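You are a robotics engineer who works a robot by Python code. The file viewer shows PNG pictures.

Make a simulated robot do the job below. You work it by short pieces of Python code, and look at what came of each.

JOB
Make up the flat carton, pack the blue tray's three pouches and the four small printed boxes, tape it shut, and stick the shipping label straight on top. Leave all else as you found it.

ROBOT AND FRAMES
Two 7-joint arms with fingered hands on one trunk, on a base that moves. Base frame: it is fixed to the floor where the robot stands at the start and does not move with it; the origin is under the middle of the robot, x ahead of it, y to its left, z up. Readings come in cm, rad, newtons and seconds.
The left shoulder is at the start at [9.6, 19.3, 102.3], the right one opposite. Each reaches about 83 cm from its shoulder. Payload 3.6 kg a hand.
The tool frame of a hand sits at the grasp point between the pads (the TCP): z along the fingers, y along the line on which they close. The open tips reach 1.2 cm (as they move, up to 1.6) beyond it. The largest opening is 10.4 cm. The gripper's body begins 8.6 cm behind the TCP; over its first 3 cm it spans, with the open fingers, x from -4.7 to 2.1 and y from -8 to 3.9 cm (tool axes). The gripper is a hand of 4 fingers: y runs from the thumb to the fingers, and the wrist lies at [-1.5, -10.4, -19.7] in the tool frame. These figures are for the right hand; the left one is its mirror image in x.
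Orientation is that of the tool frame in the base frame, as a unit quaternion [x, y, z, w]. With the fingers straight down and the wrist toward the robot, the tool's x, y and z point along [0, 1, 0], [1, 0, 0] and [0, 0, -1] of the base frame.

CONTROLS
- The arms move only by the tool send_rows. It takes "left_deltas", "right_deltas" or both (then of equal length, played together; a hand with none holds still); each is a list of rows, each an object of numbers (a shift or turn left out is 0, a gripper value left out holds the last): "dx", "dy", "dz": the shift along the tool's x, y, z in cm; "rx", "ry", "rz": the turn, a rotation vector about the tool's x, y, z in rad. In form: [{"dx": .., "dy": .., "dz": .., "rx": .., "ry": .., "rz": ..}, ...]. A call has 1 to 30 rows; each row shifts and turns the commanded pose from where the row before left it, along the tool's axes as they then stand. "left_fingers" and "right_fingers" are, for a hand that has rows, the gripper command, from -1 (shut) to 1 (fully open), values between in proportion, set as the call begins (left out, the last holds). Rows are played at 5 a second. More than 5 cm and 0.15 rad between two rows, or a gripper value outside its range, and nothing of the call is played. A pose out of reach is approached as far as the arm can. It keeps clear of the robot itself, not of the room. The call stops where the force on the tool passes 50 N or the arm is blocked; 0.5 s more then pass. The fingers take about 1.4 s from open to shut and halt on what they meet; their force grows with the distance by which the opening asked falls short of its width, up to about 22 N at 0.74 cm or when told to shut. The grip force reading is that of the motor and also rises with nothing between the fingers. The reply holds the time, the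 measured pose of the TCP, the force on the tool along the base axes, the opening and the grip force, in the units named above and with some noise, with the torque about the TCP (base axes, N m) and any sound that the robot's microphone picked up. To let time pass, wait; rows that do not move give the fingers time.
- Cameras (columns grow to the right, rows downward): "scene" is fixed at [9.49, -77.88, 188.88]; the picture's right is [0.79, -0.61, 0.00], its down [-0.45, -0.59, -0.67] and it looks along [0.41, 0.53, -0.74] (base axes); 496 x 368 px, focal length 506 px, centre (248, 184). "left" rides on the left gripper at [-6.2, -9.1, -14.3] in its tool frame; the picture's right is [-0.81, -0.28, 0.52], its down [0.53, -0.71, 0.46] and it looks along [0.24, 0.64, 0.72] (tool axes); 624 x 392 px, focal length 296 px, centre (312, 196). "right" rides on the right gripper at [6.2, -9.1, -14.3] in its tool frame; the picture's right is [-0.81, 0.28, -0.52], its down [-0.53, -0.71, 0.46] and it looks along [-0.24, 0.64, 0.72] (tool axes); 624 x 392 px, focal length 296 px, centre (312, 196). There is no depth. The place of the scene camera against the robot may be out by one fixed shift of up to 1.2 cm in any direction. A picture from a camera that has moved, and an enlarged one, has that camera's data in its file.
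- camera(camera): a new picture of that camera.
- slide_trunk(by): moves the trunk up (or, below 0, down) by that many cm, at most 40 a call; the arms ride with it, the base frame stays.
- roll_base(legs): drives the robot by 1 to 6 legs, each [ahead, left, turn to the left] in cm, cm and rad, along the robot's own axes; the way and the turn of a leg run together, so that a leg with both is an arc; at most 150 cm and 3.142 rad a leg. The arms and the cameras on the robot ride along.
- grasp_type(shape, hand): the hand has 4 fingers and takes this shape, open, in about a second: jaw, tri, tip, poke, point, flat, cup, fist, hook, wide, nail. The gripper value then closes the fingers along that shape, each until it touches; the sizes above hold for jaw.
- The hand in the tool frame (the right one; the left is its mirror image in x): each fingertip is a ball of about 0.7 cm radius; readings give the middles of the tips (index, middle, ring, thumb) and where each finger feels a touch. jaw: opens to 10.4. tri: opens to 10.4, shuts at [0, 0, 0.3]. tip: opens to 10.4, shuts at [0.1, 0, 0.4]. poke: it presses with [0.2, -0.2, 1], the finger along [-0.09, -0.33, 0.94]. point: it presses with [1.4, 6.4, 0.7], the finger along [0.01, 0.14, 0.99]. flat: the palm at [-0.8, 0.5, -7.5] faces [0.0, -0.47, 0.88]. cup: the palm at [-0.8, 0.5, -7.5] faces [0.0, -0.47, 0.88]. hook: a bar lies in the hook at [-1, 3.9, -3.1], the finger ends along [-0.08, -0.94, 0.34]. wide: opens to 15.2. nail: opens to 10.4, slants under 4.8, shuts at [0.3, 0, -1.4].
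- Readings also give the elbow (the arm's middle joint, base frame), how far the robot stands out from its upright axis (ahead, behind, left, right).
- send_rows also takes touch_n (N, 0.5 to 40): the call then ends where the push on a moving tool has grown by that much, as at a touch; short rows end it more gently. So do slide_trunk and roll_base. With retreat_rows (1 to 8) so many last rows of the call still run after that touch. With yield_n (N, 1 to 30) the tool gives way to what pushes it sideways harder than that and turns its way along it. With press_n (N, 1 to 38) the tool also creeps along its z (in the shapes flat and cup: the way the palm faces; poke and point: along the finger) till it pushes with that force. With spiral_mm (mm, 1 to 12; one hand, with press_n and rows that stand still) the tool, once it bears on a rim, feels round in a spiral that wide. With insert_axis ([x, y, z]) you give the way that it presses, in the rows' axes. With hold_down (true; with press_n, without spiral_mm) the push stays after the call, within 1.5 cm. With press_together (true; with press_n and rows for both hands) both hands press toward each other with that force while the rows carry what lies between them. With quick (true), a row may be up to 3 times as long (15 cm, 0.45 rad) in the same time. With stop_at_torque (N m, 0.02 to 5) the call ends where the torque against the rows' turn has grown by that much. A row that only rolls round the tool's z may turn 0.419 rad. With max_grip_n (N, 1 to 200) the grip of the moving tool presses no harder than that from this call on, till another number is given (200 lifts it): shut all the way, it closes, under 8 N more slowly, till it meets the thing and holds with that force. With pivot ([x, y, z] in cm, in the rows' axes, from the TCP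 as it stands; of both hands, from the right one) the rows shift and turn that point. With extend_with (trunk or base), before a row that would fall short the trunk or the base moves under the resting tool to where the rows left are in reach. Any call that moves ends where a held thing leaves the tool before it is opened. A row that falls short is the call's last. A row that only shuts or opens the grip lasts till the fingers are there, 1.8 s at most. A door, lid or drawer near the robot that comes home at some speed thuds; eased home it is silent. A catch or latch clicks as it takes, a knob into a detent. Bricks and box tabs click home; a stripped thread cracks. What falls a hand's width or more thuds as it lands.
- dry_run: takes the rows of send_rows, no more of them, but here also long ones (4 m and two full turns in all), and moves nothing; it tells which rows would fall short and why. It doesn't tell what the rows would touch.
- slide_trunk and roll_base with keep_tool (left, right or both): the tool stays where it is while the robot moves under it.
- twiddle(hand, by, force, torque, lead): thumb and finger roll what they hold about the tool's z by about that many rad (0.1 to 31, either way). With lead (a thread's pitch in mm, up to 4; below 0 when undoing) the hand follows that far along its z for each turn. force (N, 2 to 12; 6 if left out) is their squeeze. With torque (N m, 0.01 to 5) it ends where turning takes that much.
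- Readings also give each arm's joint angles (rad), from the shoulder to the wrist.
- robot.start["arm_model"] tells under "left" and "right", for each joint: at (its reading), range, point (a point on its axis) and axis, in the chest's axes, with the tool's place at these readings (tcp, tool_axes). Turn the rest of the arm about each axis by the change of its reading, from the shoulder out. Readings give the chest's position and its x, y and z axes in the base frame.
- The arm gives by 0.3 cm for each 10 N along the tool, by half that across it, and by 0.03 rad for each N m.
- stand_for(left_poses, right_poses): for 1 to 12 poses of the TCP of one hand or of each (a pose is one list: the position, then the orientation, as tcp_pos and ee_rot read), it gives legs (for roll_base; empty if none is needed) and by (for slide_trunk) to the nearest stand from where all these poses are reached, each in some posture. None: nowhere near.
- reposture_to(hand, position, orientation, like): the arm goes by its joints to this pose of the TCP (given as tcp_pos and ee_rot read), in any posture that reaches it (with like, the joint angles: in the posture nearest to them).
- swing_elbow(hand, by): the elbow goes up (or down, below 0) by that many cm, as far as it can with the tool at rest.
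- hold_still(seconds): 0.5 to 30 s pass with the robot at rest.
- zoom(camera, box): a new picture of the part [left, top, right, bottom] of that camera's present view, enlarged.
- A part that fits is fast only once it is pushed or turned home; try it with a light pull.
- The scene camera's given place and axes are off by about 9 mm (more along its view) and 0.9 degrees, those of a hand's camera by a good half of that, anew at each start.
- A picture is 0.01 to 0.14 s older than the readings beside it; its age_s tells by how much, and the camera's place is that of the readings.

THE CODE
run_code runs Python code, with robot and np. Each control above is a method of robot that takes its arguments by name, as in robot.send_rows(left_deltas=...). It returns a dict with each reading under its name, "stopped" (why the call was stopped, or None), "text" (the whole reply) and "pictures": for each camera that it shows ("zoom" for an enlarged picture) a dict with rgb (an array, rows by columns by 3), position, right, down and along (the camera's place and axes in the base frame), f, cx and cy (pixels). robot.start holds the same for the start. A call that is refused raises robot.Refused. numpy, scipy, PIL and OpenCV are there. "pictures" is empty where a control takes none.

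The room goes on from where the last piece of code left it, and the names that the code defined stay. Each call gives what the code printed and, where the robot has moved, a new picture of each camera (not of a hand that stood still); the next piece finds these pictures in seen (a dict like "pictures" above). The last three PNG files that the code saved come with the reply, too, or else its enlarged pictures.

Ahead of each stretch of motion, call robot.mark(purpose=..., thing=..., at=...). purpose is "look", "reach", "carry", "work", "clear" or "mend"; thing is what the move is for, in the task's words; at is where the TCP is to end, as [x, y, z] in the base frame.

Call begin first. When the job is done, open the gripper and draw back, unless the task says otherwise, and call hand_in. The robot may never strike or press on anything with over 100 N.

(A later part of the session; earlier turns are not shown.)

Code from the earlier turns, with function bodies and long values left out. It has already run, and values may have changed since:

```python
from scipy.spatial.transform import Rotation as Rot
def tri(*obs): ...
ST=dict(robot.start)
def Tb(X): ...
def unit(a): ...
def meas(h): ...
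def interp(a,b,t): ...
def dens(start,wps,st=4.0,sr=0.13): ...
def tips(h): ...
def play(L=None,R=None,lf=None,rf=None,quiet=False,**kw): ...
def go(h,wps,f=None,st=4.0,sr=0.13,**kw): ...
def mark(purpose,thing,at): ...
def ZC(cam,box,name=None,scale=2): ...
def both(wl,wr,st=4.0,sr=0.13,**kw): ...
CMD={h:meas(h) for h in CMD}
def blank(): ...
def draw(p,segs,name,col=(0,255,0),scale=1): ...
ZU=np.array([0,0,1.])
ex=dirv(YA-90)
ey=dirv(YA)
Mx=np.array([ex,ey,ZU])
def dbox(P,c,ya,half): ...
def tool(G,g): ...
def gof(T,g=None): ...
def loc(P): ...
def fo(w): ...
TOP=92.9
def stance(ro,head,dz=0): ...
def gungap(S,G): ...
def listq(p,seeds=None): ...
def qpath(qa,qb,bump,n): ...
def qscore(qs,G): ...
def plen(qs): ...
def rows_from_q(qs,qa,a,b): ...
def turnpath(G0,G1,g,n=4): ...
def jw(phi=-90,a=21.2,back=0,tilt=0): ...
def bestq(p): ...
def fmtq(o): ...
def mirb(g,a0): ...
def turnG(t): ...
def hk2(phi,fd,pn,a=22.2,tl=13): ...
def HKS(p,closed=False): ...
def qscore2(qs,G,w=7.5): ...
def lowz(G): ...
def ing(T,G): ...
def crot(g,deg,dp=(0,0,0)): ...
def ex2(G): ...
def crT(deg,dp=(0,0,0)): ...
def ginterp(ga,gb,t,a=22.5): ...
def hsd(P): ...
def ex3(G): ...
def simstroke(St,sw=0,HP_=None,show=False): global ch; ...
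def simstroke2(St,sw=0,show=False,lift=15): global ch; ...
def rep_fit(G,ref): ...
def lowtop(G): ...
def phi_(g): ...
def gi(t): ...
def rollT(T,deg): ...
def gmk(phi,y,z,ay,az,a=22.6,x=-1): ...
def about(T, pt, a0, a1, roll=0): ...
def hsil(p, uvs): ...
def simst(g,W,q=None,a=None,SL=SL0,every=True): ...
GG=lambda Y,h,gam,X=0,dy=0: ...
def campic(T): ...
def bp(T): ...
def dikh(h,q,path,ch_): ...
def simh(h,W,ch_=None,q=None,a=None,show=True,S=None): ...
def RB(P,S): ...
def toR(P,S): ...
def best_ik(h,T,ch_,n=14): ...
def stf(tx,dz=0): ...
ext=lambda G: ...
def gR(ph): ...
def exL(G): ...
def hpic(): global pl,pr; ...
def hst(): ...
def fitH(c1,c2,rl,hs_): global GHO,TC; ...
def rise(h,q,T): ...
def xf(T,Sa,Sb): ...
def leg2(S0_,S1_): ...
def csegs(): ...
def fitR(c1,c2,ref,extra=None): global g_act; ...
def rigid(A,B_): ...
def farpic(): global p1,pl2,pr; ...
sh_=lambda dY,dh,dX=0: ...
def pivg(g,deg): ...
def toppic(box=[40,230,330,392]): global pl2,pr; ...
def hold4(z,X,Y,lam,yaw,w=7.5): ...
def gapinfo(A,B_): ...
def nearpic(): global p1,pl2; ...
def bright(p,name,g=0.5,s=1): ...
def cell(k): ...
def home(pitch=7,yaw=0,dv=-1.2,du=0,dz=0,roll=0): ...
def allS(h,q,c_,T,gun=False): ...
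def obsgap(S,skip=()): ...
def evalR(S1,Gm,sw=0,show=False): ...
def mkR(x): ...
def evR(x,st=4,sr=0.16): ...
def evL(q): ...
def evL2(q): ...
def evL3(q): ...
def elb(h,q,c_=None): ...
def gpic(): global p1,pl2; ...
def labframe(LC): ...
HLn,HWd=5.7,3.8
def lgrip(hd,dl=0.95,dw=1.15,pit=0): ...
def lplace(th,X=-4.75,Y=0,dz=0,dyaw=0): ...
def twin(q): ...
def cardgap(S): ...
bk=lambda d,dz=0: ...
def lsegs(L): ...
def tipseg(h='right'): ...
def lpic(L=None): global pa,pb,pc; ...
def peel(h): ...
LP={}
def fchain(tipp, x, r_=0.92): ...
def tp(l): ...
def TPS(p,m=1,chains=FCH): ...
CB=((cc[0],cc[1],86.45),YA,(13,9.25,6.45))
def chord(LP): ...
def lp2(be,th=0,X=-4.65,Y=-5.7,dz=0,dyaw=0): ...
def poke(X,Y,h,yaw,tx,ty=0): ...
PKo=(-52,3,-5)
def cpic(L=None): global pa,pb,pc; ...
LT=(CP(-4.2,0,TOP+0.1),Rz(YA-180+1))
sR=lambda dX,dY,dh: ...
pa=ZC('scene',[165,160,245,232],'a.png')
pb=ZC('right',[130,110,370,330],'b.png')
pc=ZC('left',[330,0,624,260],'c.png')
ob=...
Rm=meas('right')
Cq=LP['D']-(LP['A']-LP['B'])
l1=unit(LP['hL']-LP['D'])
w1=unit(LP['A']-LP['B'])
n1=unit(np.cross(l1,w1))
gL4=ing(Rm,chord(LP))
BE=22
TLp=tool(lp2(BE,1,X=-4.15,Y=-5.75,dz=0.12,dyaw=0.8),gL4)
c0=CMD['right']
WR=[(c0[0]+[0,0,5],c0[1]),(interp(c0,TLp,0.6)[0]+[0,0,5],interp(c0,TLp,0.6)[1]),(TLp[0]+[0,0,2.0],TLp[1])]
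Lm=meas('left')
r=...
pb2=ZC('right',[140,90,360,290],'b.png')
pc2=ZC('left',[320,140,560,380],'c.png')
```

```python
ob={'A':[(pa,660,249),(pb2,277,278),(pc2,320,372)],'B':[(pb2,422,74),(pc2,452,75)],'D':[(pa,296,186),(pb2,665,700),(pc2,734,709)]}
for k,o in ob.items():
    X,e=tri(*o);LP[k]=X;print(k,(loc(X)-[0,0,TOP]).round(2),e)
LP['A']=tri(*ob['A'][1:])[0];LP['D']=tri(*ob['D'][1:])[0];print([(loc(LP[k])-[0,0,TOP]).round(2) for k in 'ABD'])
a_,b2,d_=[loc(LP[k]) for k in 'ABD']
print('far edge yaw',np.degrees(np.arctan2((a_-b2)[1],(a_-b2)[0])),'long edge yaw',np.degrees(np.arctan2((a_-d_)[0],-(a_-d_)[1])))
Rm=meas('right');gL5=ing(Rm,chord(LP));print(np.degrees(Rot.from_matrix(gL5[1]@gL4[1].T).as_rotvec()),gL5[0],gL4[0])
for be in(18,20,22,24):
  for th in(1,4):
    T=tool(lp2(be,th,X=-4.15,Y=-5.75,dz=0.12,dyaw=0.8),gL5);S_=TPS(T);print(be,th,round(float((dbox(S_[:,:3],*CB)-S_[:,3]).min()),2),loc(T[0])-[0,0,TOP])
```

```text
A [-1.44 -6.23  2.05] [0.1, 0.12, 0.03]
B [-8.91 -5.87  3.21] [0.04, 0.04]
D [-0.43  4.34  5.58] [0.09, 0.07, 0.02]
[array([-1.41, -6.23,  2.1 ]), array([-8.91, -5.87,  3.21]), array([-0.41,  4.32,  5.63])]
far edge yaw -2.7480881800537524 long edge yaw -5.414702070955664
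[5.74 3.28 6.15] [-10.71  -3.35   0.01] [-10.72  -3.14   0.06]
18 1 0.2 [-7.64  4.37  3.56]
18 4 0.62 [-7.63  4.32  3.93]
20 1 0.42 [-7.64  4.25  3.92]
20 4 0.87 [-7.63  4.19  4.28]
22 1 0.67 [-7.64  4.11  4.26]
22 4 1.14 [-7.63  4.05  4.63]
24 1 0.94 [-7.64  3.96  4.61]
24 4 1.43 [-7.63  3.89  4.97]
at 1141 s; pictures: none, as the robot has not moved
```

```python
TLp=tool(lp2(21,2,X=-4.15,Y=-5.75,dz=0.0,dyaw=1.5),gL5);dl=CMD['right'][0]-Rm[0];TLp=(TLp[0]+dl*0.7,TLp[1])
r=both([poke(-3,-4.3,4.5,*PKo),poke(-4.0,-4.0,2.6,*PKo)],[(TLp[0]+[0,0,1.0],TLp[1]),TLp],st=1.5,sr=0.06);print(ST['right_fingertips'])
def cpic(L=None,pl=[300,130,560,390]):
    global pa,pb,pc
    s=(lsegs(L) if L else [])
    pa=ZC('scene',[160,130,260,215],'a.png');draw(pa,s,'a.png');pb=ZC('right',[140,90,360,290],'b.png');draw(pb,s,'b.png');pc=ZC('left',pl,'c.png');draw(pc,s,'c.png')
cpic(LT)
```

```text
t 1142.8 stopped: None
  left p [59.34  9.52 96.37] err [-0.01  0.04 -0.19] 0.2deg F [0.29 0.66 0.  ] M [ 0.01 -0.03 -0.03] gap 0.01 grip 0.0 
      q [ 2.13  0.44 -1.7   1.05 -1.22  0.96  2.53] elbow [ 25.69  25.38 118.32]
  right p [50.21  8.17 96.87] err [-0.19 -0.12  0.04] 0.2deg F [0.2  0.64 0.1 ] M [-0.    0.02  0.02] gap 0.2 grip 4.4 
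      q [ 1.58  0.55 -1.23  1.59 -1.47  0.75 -0.46] elbow [ 33.36 -36.92 104.84]
  > right_touch: [[0.1, 0.4, 0.3], -, -, [0.15, 0.26, 0.29]]
  > left joints allow a turn about the tool's z of: [0.349, -0.175]
  > right joints allow a turn about the tool's z of: [6.283, -1.047]
  > stops so far: 1
[[0.23, 0.86, 0.38], [-0.88, -0.3, -5.66], [-2.52, -0.58, -6.25], [0.14, -0.21, 0.2]]
at 1143 s; pictures: scene, right, left, a.png, b.png, c.png
```

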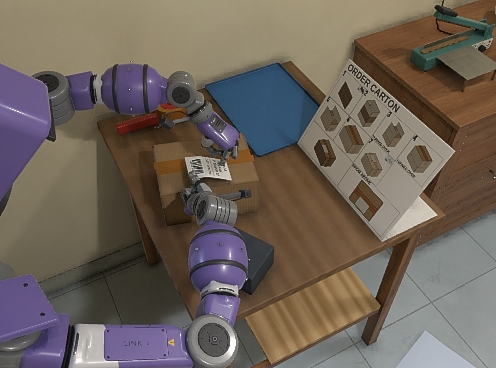

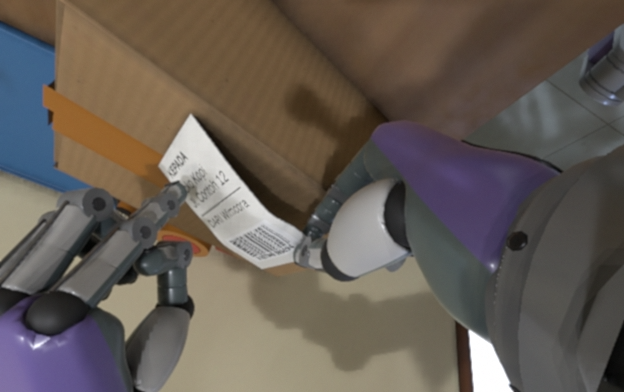

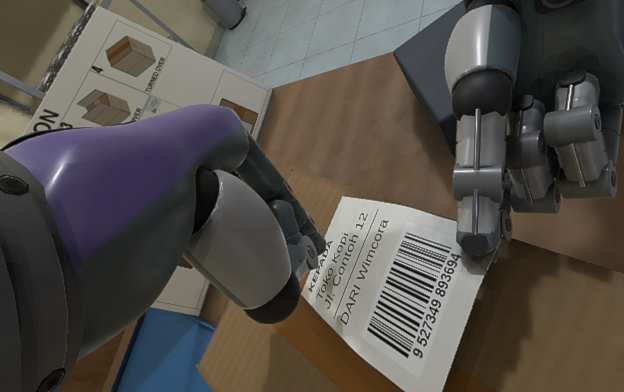

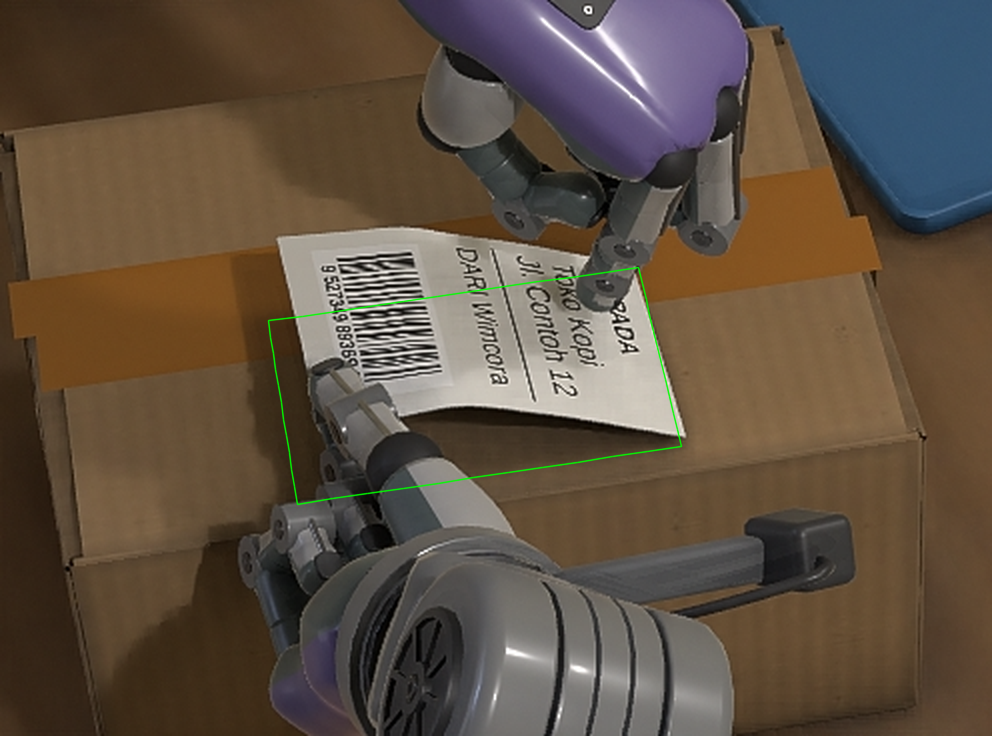

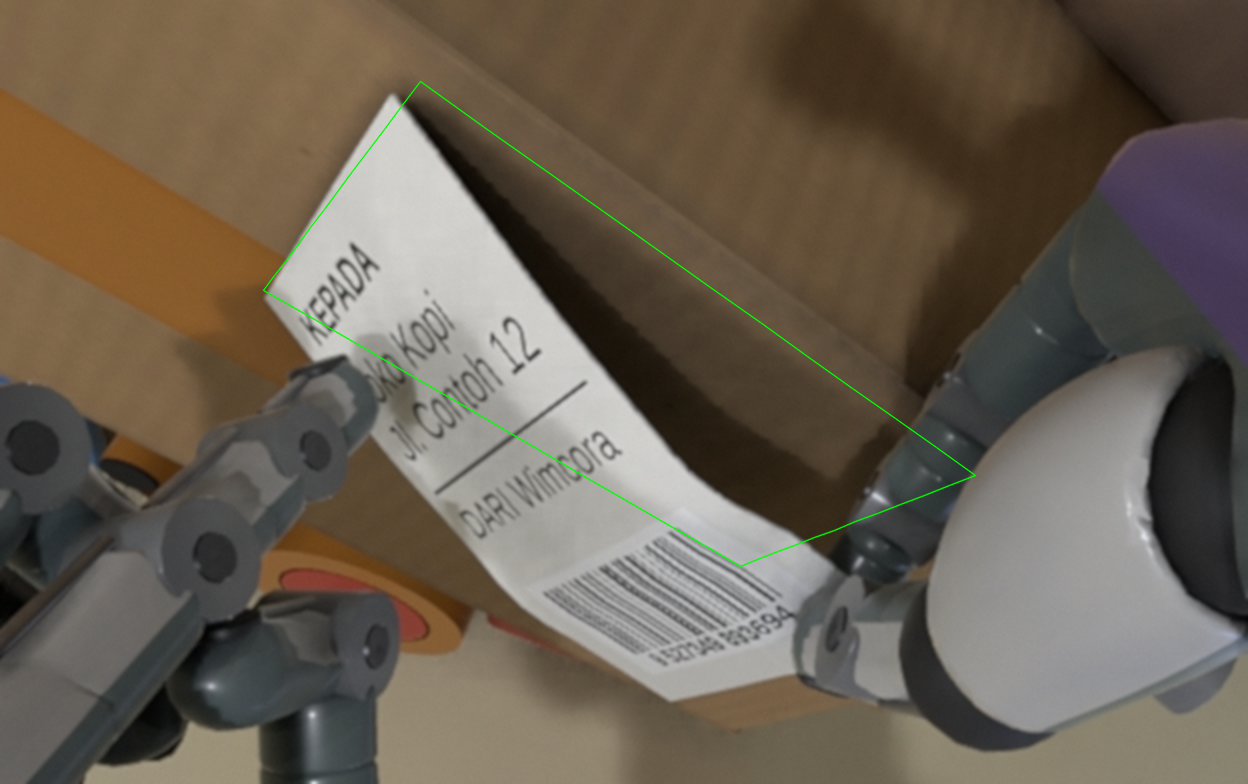

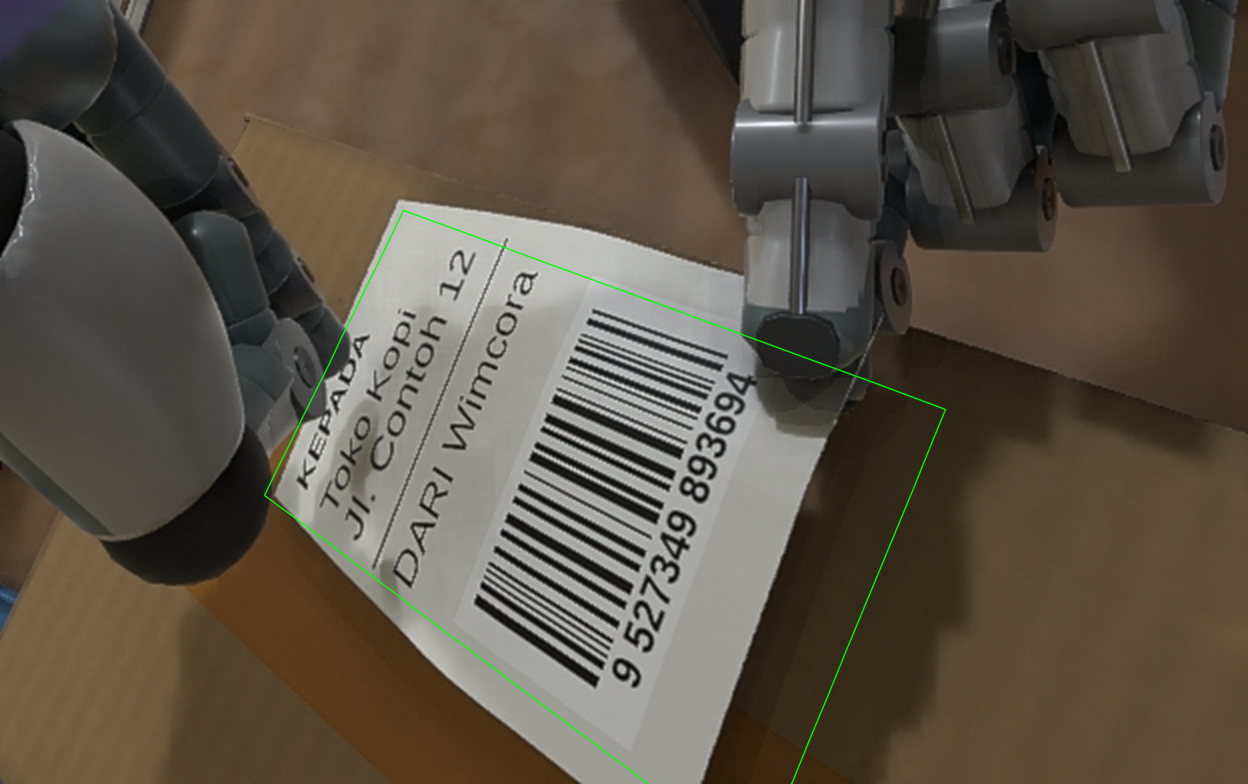

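```python
mark('work','shipping label: press its far end onto the carton',poke(-4.3,-3.8,0,*PKo)[0])
c0=CMD['right'];sR=lambda dY,dh,dX=0:(c0[0]+dY*ey+dh*ZU+dX*ex,c0[1])
PL=[poke(-4.3,-3.8,h,*PKo) for h in(1.9,1.3,0.9,0.55,0.3,0.1)]
PR=[sR(0,-0.1),sR(0,-0.2,0.1),sR(-0.05,-0.2,0.2),sR(-0.2,-0.2,0.2),sR(-0.35,-0.2,0.2),sR(-0.45,-0.2,0.2)]
r=play(L=PL,R=PR,quiet=True);print(r['stopped'],[l for l in r['text'].split('\n') if 'heard' in l])
w=poke(-4.3,-3.8,-0.1,*PKo);ax=[float(x) for x in w[1].T@(-ZU)]
r=play(L=[w]*5,press_n=12,insert_axis=ax);print(loc(tips('left')[0])-[0,0,TOP])
CMD['left']=(meas('left')[0],w[1])
pb0=ZC('right',[140,90,360,290],'b0.png')
r=go('left',[poke(-4.3,-3.8,1.8,*PKo)],st=1.0);print(loc(tips('left')[0])-[0,0,TOP])
cpic(LT)
```

```text
None []
t 1145.9 stopped: None
  left p [59.1   9.06 93.96] err [ 0.02 -0.19  0.1 ] 0.4deg F [-0.23  0.77 11.6 ] M [-0.02  0.02  0.05] gap 0.01 grip 0.0 
      q [ 2.09  0.44 -1.71  1.06 -1.24  0.91  2.53] elbow [ 25.85  25.61 117.15]
  > left_mean force: [0.7, -0.23, 11.63]
  > left_touch: [[-0.59, 0.19, 1.03], -, -, -]
  > right_mean force: [0.19, 0.48, -0.14]
  > right_touch: [[0.23, 0.49, 0.35], -, -, [-0.05, 0.25, 0.31]]
  > left joints allow a turn about the tool's z of: [0.524, -0.175]
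  > stops so far: 1
[-4.42 -3.79  0.83]
t 1146.8 stopped: None
  left p [59.13  9.37 95.16] err [ 0.05  0.12 -0.6 ] 0.1deg F [-0.13 -0.43  0.  ] M [-0.    0.01 -0.03] gap 0.01 grip 0.0 
      q [ 2.11  0.45 -1.71  1.06 -1.23  0.94  2.54] elbow [ 25.98  25.76 117.61]
  > right_touch: [[0.19, 0.41, 0.28], -, -, [0.14, 0.25, 0.3]]
  > left joints allow a turn about the tool's z of: [0.524, -0.175]
  > stops so far: 1
[-4.22 -4.05  1.93]
at 1147 s; pictures: scene, right, left, a.png, b.png, c.png
```

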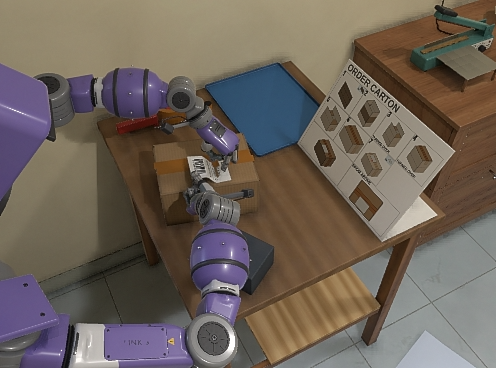

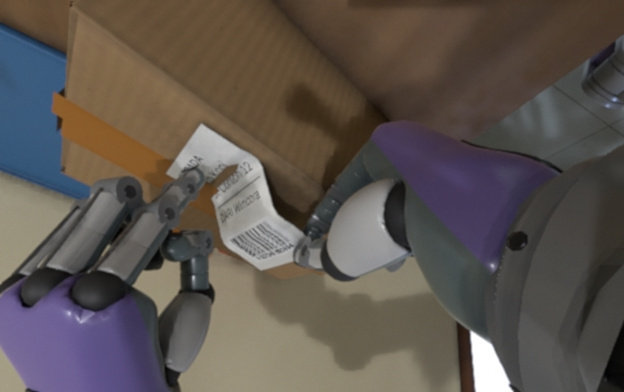

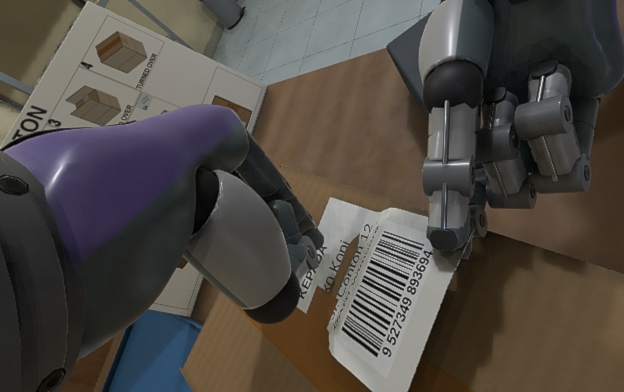

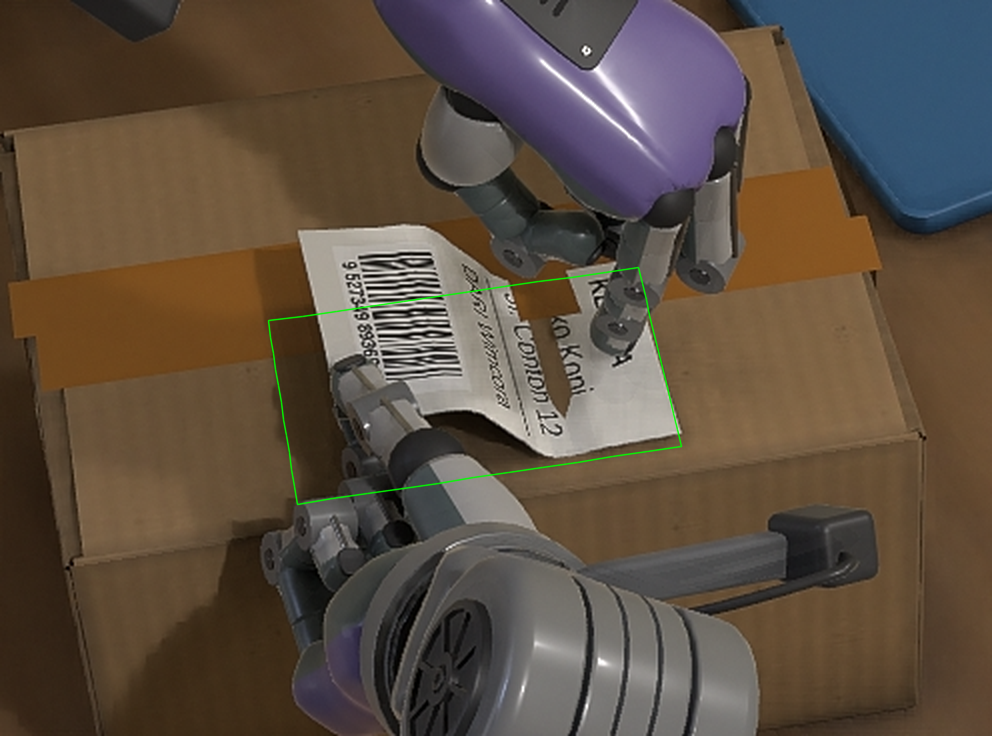

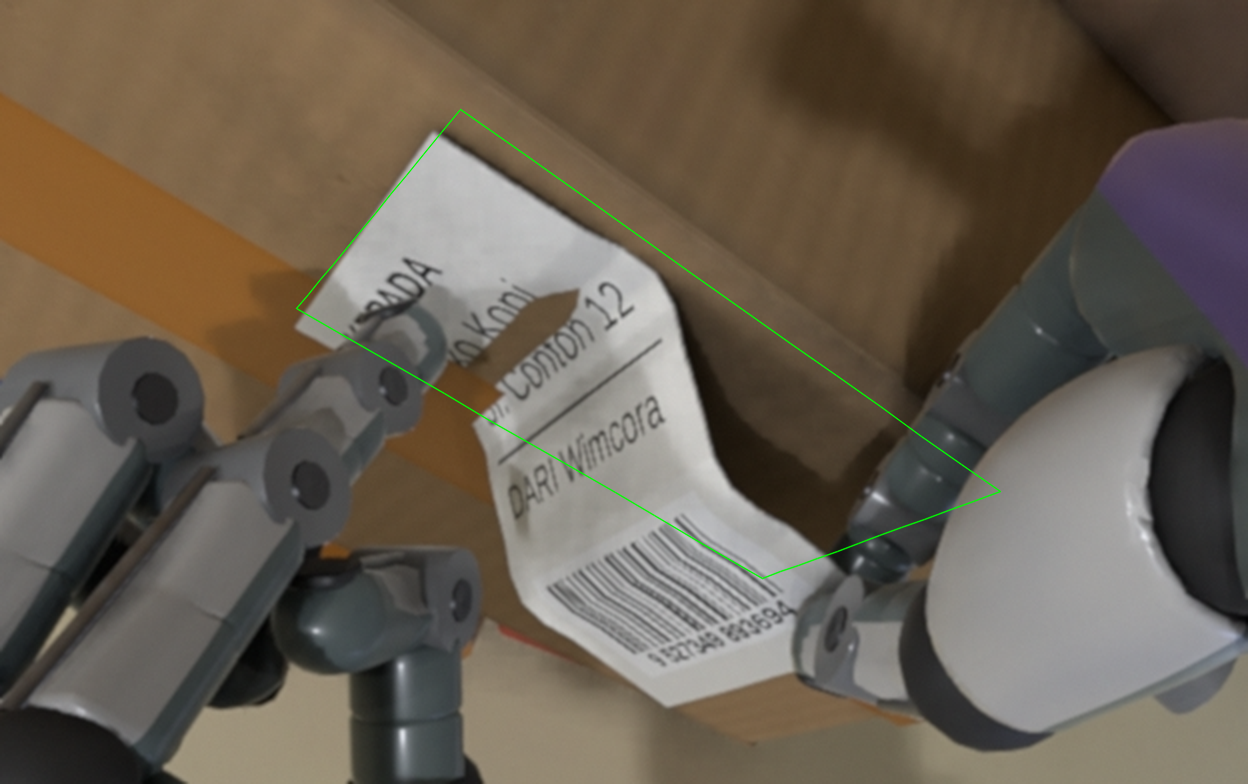

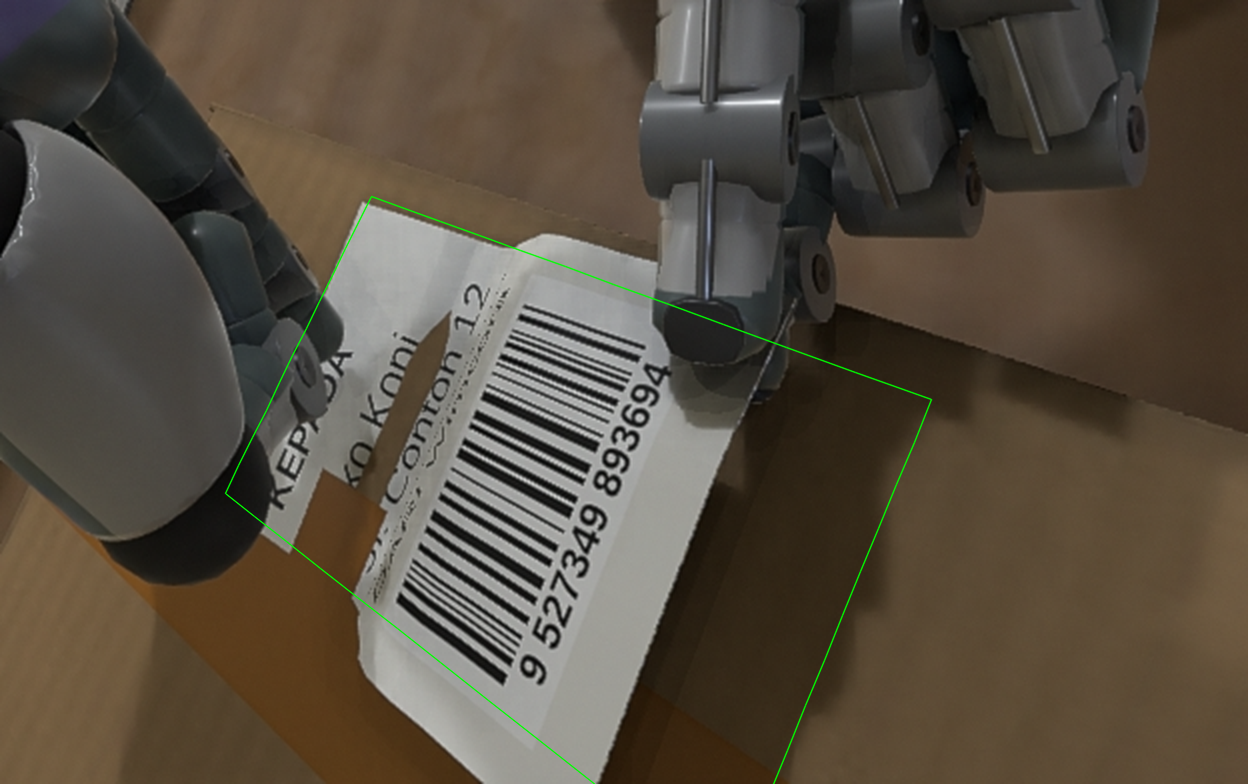

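```python
CMD['left']=(meas('left')[0],w[1])
w2=poke(-4.3,-3.4,0.15,*PKo)
r=play(L=[poke(-4.3,-3.5,0.5,*PKo),w2,w2,w2],press_n=5,hold_down=True,insert_axis=ax,quiet=True);print(loc(tips('left')[0])-[0,0,TOP],Tb(ST['left_force']))
c0=CMD['right'];sR=lambda dX,dY,dh:(c0[0]+dX*ex+dY*ey+dh*ZU,c0[1])
mark('clear','shipping label',sR(-12,5,4)[0])
r=play(R=[sR(0,0.15,0.05),sR(0,0.3,0.1),sR(0,0.4,0.1),sR(0,0.4,0.1)],rf=fo(1.6),max_grip_n=200);print(ST['right_fingertips'])
pa=ZC('scene',[170,140,240,200],'a.png');pb=ZC('right',[260,195,350,285],'b.png');pc=ZC('left',[380,170,560,340],'c.png')
```

```text
[-4.46 -3.35  0.98] [ 2.65 -1.28  8.2 ]
t 1149.4 stopped: None
  right p [50.55  8.4  96.82] err [ 0.04 -0.06  0.09] 0.3deg F [ 1.33 -0.69  2.2 ] M [-0.03  0.01  0.02] gap 2.38 grip 0.0 
      q [ 1.58  0.54 -1.22  1.57 -1.46  0.76 -0.48] elbow [ 33.38 -36.98 104.64]
  > left_still pressing with: 5
  > left_touch: [[-0.52, 0.4, 1.08], -, -, -]
  > right_touch: [[0.2, 3.58, -1.72], -, -, -]
  > right joints allow a turn about the tool's z of: [2.443, -1.047]
  > stops so far: 1
[[-0.02, 1.9, 0.29], [-0.83, -0.53, -5.12], [-2.48, -0.71, -5.54], [0.02, -1.49, 0.33]]
at 1150 s; pictures: scene, right, left, a.png, b.png, c.png
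```

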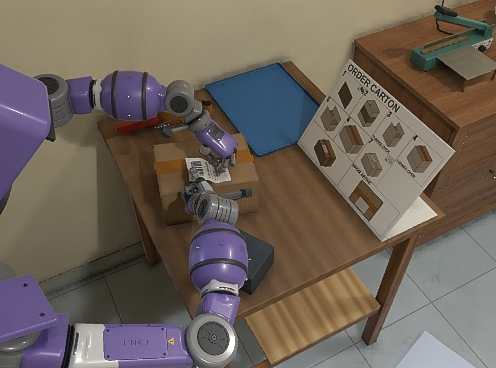

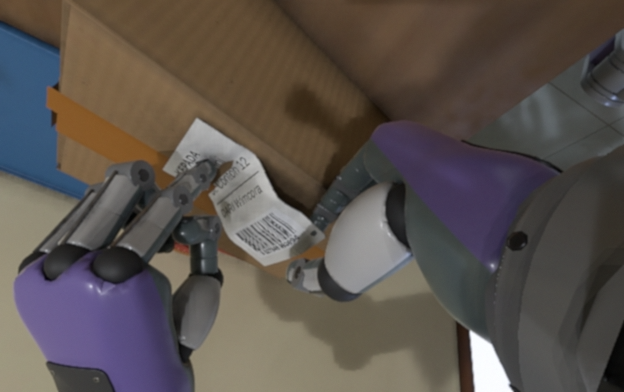

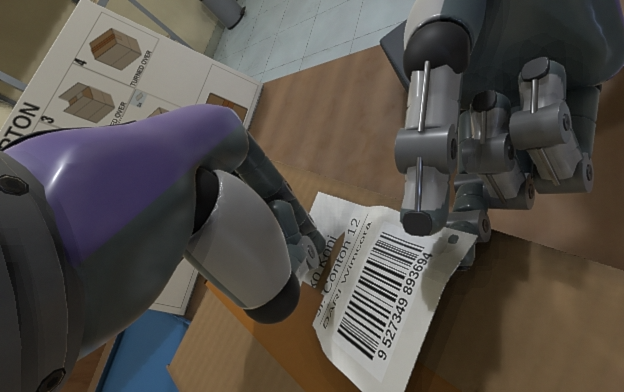

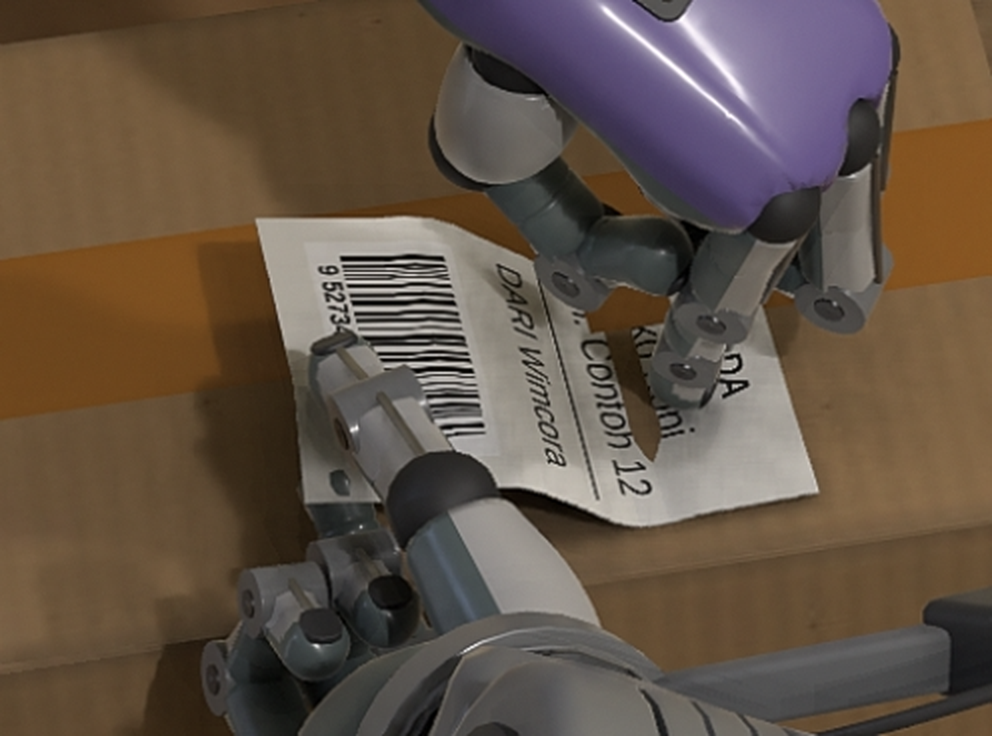

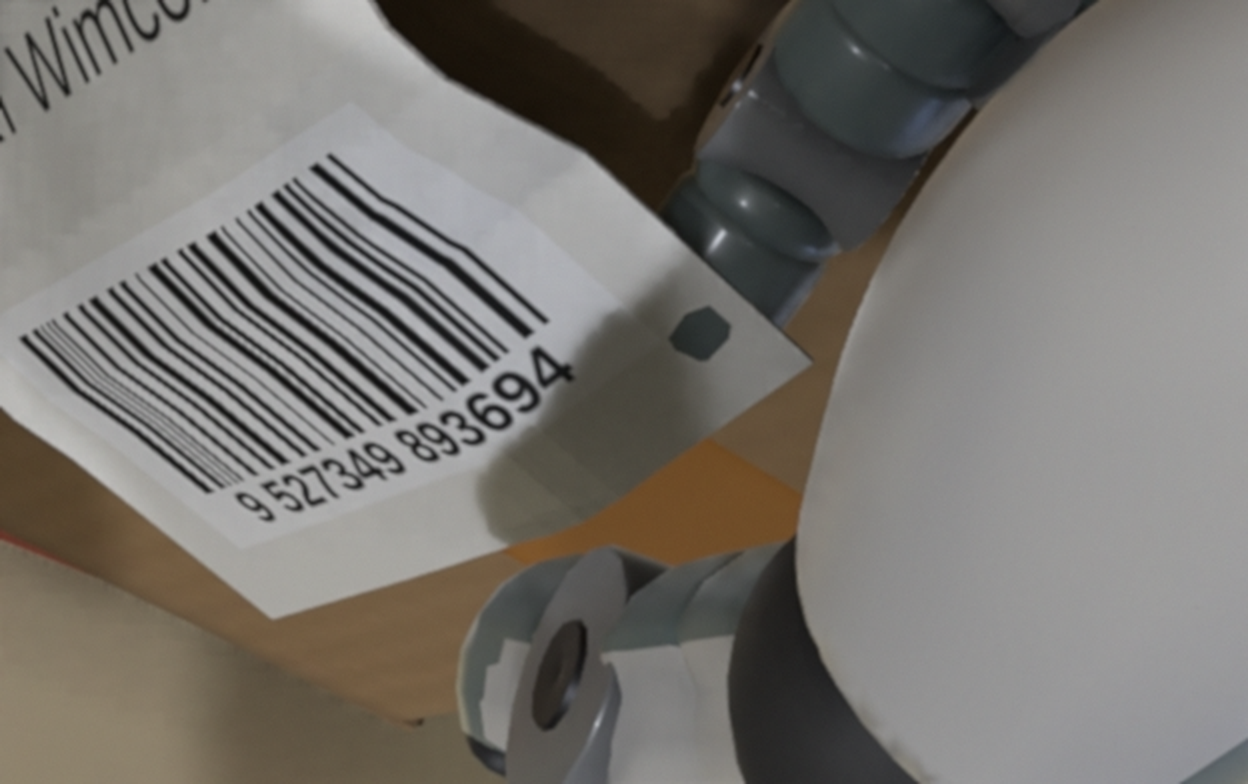

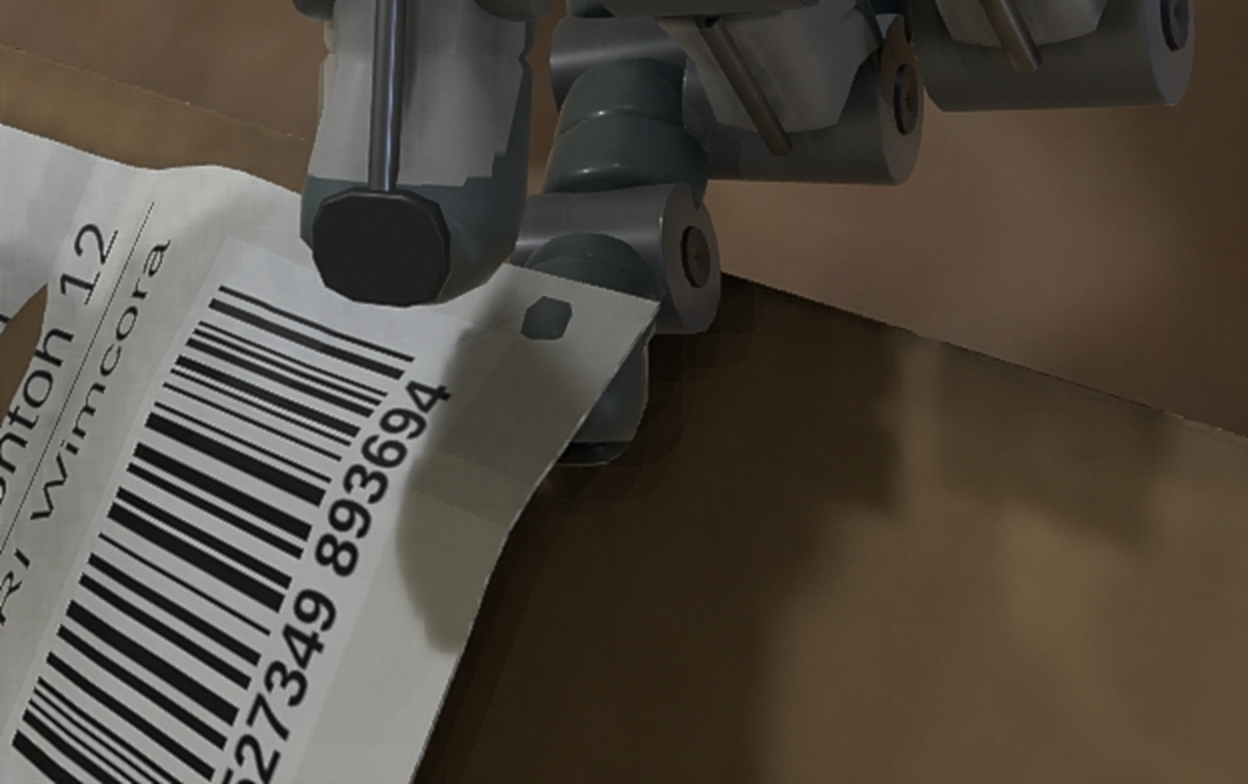

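```python
r=play(R=[sR(-0.15,0.7,0.3),sR(-0.25,1.0,0.3),sR(-0.3,1.3,0.3),sR(-0.3,1.6,0.3),sR(-0.3,1.9,0.3),sR(-0.3,2.2,0.3),sR(-0.3,2.2,0.3),sR(-0.3,2.2,0.3)]);print(ST['right_fingertips'],(Mx@Tb(r['right_mean force'])).round(2))
def npic():
    global pa,pb,pc
    pa=ZC('scene',[170,140,240,200],'a.png');draw(pa,lsegs(LT),'a.png');pb=ZC('right',[170,100,350,290],'b.png');pc=ZC('left',[300,160,580,392],'c.png');draw(pc,lsegs(LT),'c.png')
npic()
```

```text
t 1152.0 stopped: None
  right p [48.81  8.56 97.08] err [ 0.1  -0.17  0.15] 0.2deg F [0.72 1.14 0.9 ] M [-0.04  0.02 -0.02] gap 1.74 grip 0.1 
      q [ 1.58  0.56 -1.24  1.66 -1.52  0.73 -0.39] elbow [ 33.38 -37.76 104.45]
  > left_mean force: [-1.67, 0.4, 5.59]
  > left_still pressing with: 5
  > left_touch: [[-0.51, 0.46, 1.0], -, -, -]
  > right_mean force: [-0.34, 0.13, 0.2]
  > right joints allow a turn about the tool's z of: [6.283, -1.047]
  > stops so far: 1
[[-0.04, 1.59, 0.32], [-0.89, -0.44, -4.7], [-2.48, -0.71, -5.54], [0.01, -1.54, 0.34]] [-0.04  0.36  0.2 ]
at 1152 s; pictures: scene, right, a.png, b.png, c.png
```

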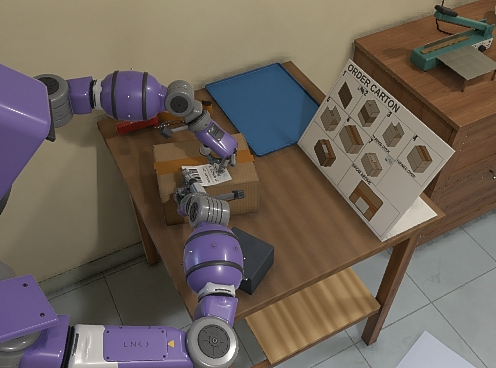

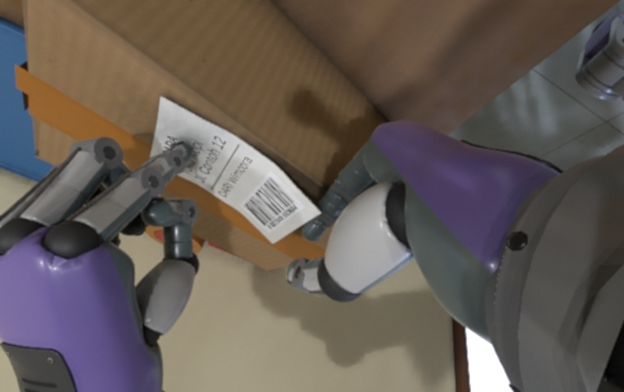

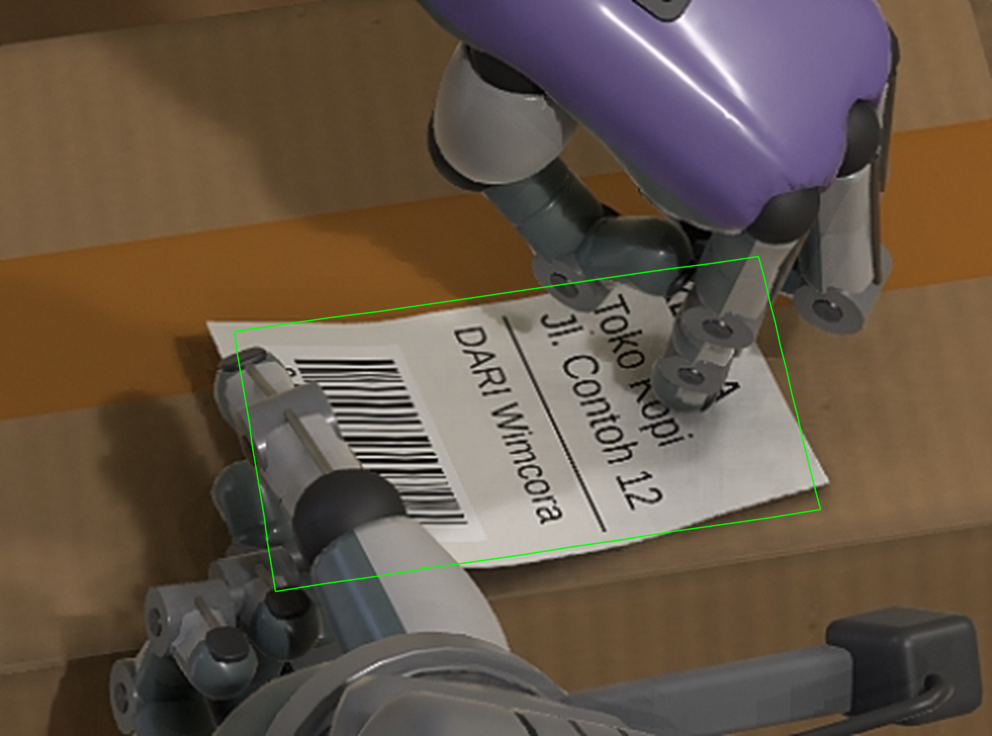

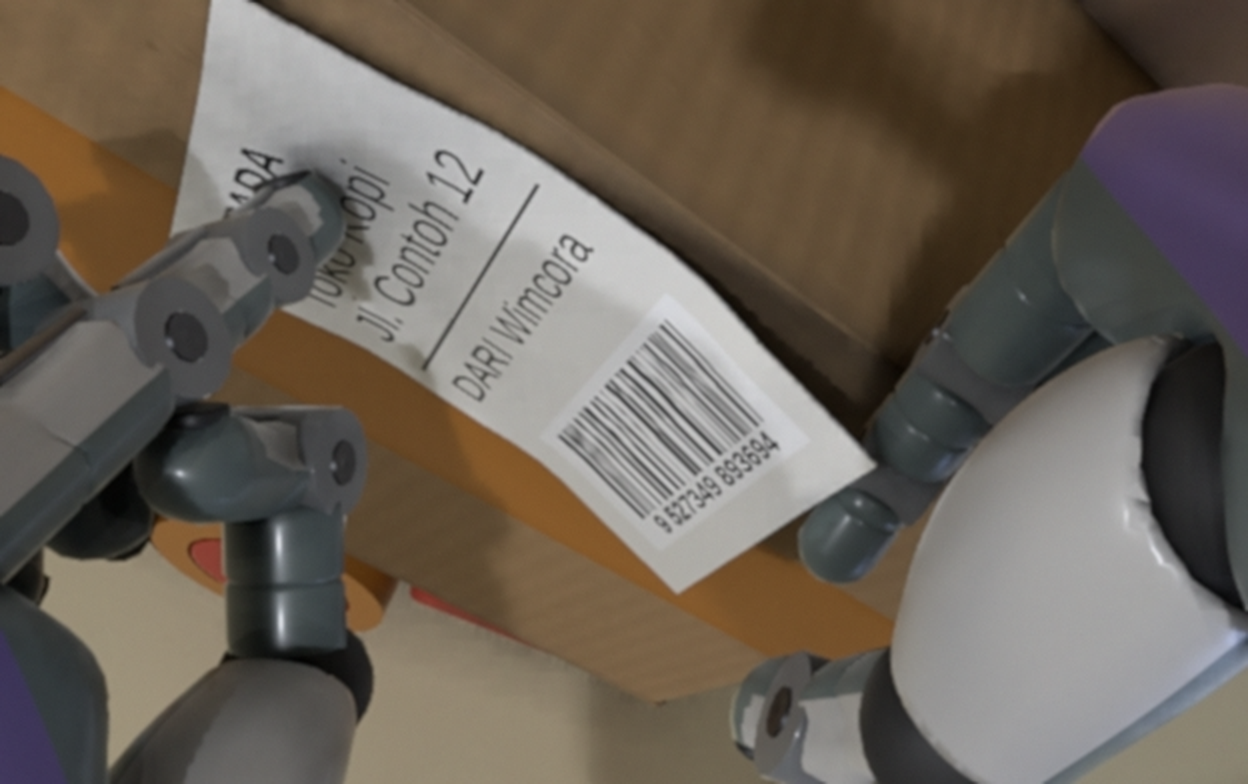

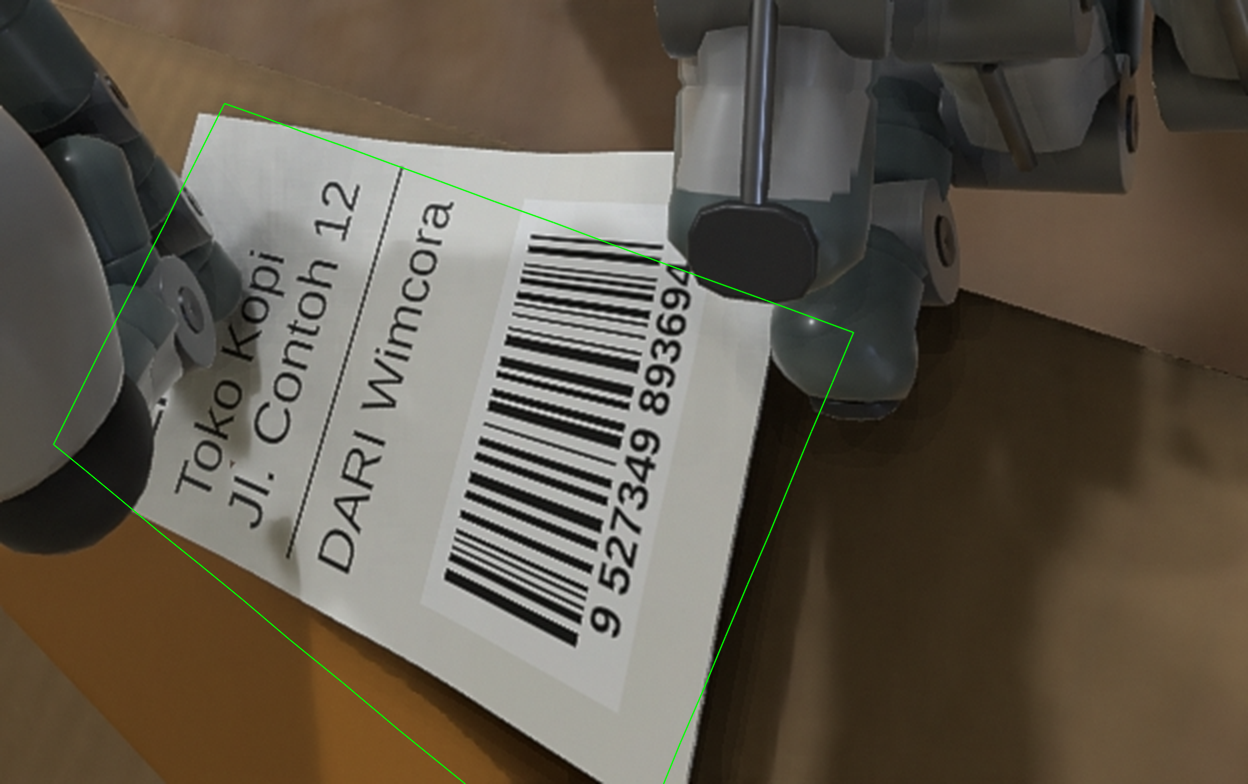

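```python
pb2=ZC('right',[130,80,340,260],'b.png');pc2=ZC('left',[280,170,560,392],'c.png')
B_=tri((pa,829,484),(pc,198,114));D_=tri((pa,206,321),(pb,678,594));print('B',loc(B_[0])-[0,0,TOP],B_[1],'D',loc(D_[0])-[0,0,TOP],D_[1])
print('line ends',loc(tri((pa,606,532),(pb,539,184),(pc,403,166))[0])-[0,0,TOP],loc(tri((pa,503,315),(pb,424,370),(pc,287,558))[0])-[0,0,TOP])
print('barcode corners',loc(tri((pa,467,524),(pb,670,318),(pc,531,235))[0])-[0,0,TOP],loc(tri((pa,394,360),(pb,558,435),(pc,444,580))[0])-[0,0,TOP],loc(tri((pa,296,361),(pb,644,520),(pc,576,647))[0])-[0,0,TOP])
print([(loc(t)-[0,0,TOP]).round(2) for t in tips('right')]);blank()
```

```text
B [-7.44 -6.05  0.34] [0.0, 0.0] D [-2.2   6.29  2.27] [0.01, 0.01]
line ends [-7.95 -1.22  0.42] [-1.44  0.08  0.46]
barcode corners [-7.62  1.58  0.87] [-2.66  2.54  0.84] [-3.1   4.59  1.69]
[array([-7.55,  5.96,  2.63]), array([-12.72,   5.51,   4.38]), array([-13.88,   6.85,   4.78]), array([-7.66,  5.49,  5.73])]
at 1152 s; pictures: b.png, c.png, x.png
```

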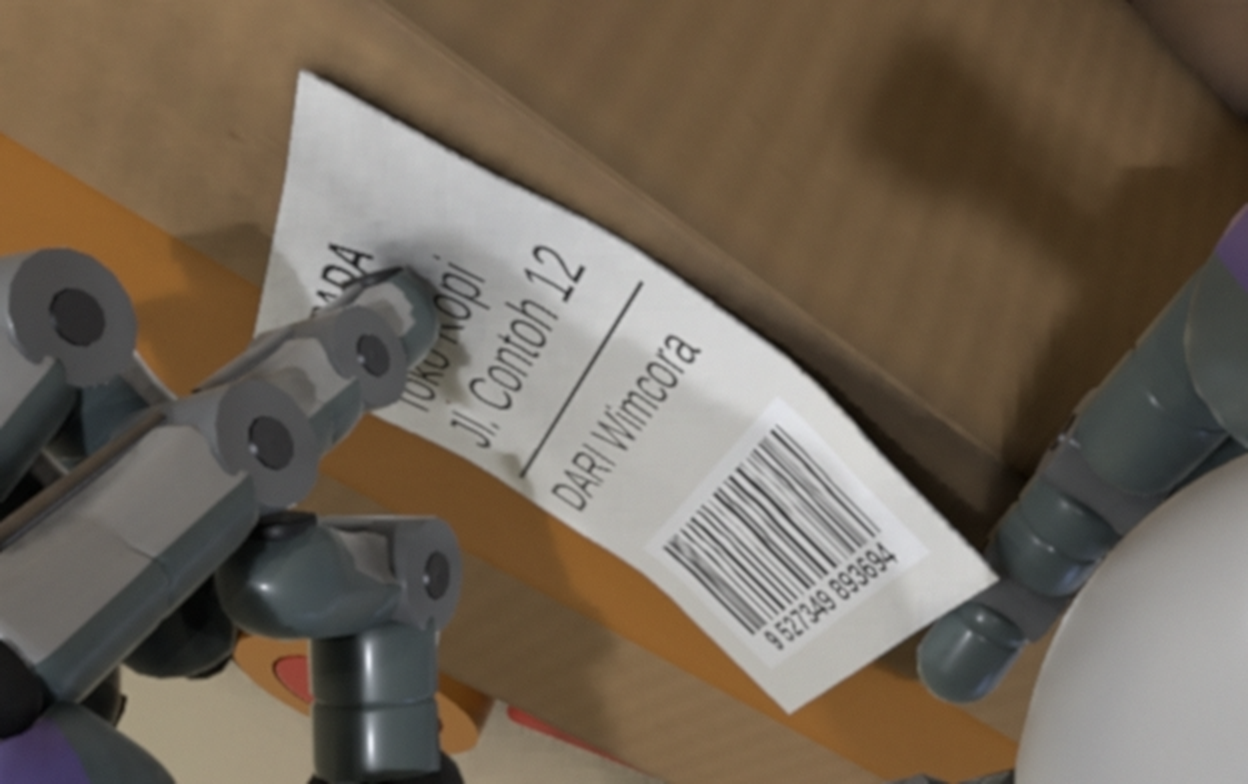

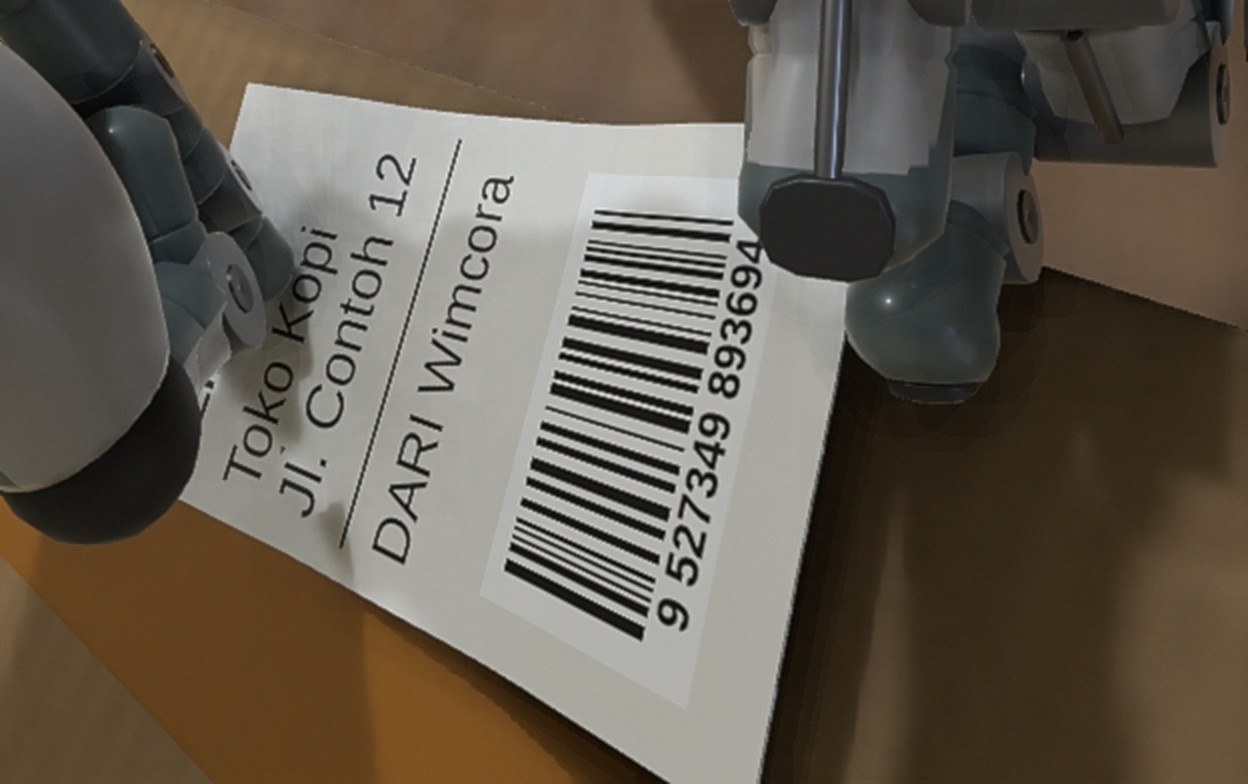

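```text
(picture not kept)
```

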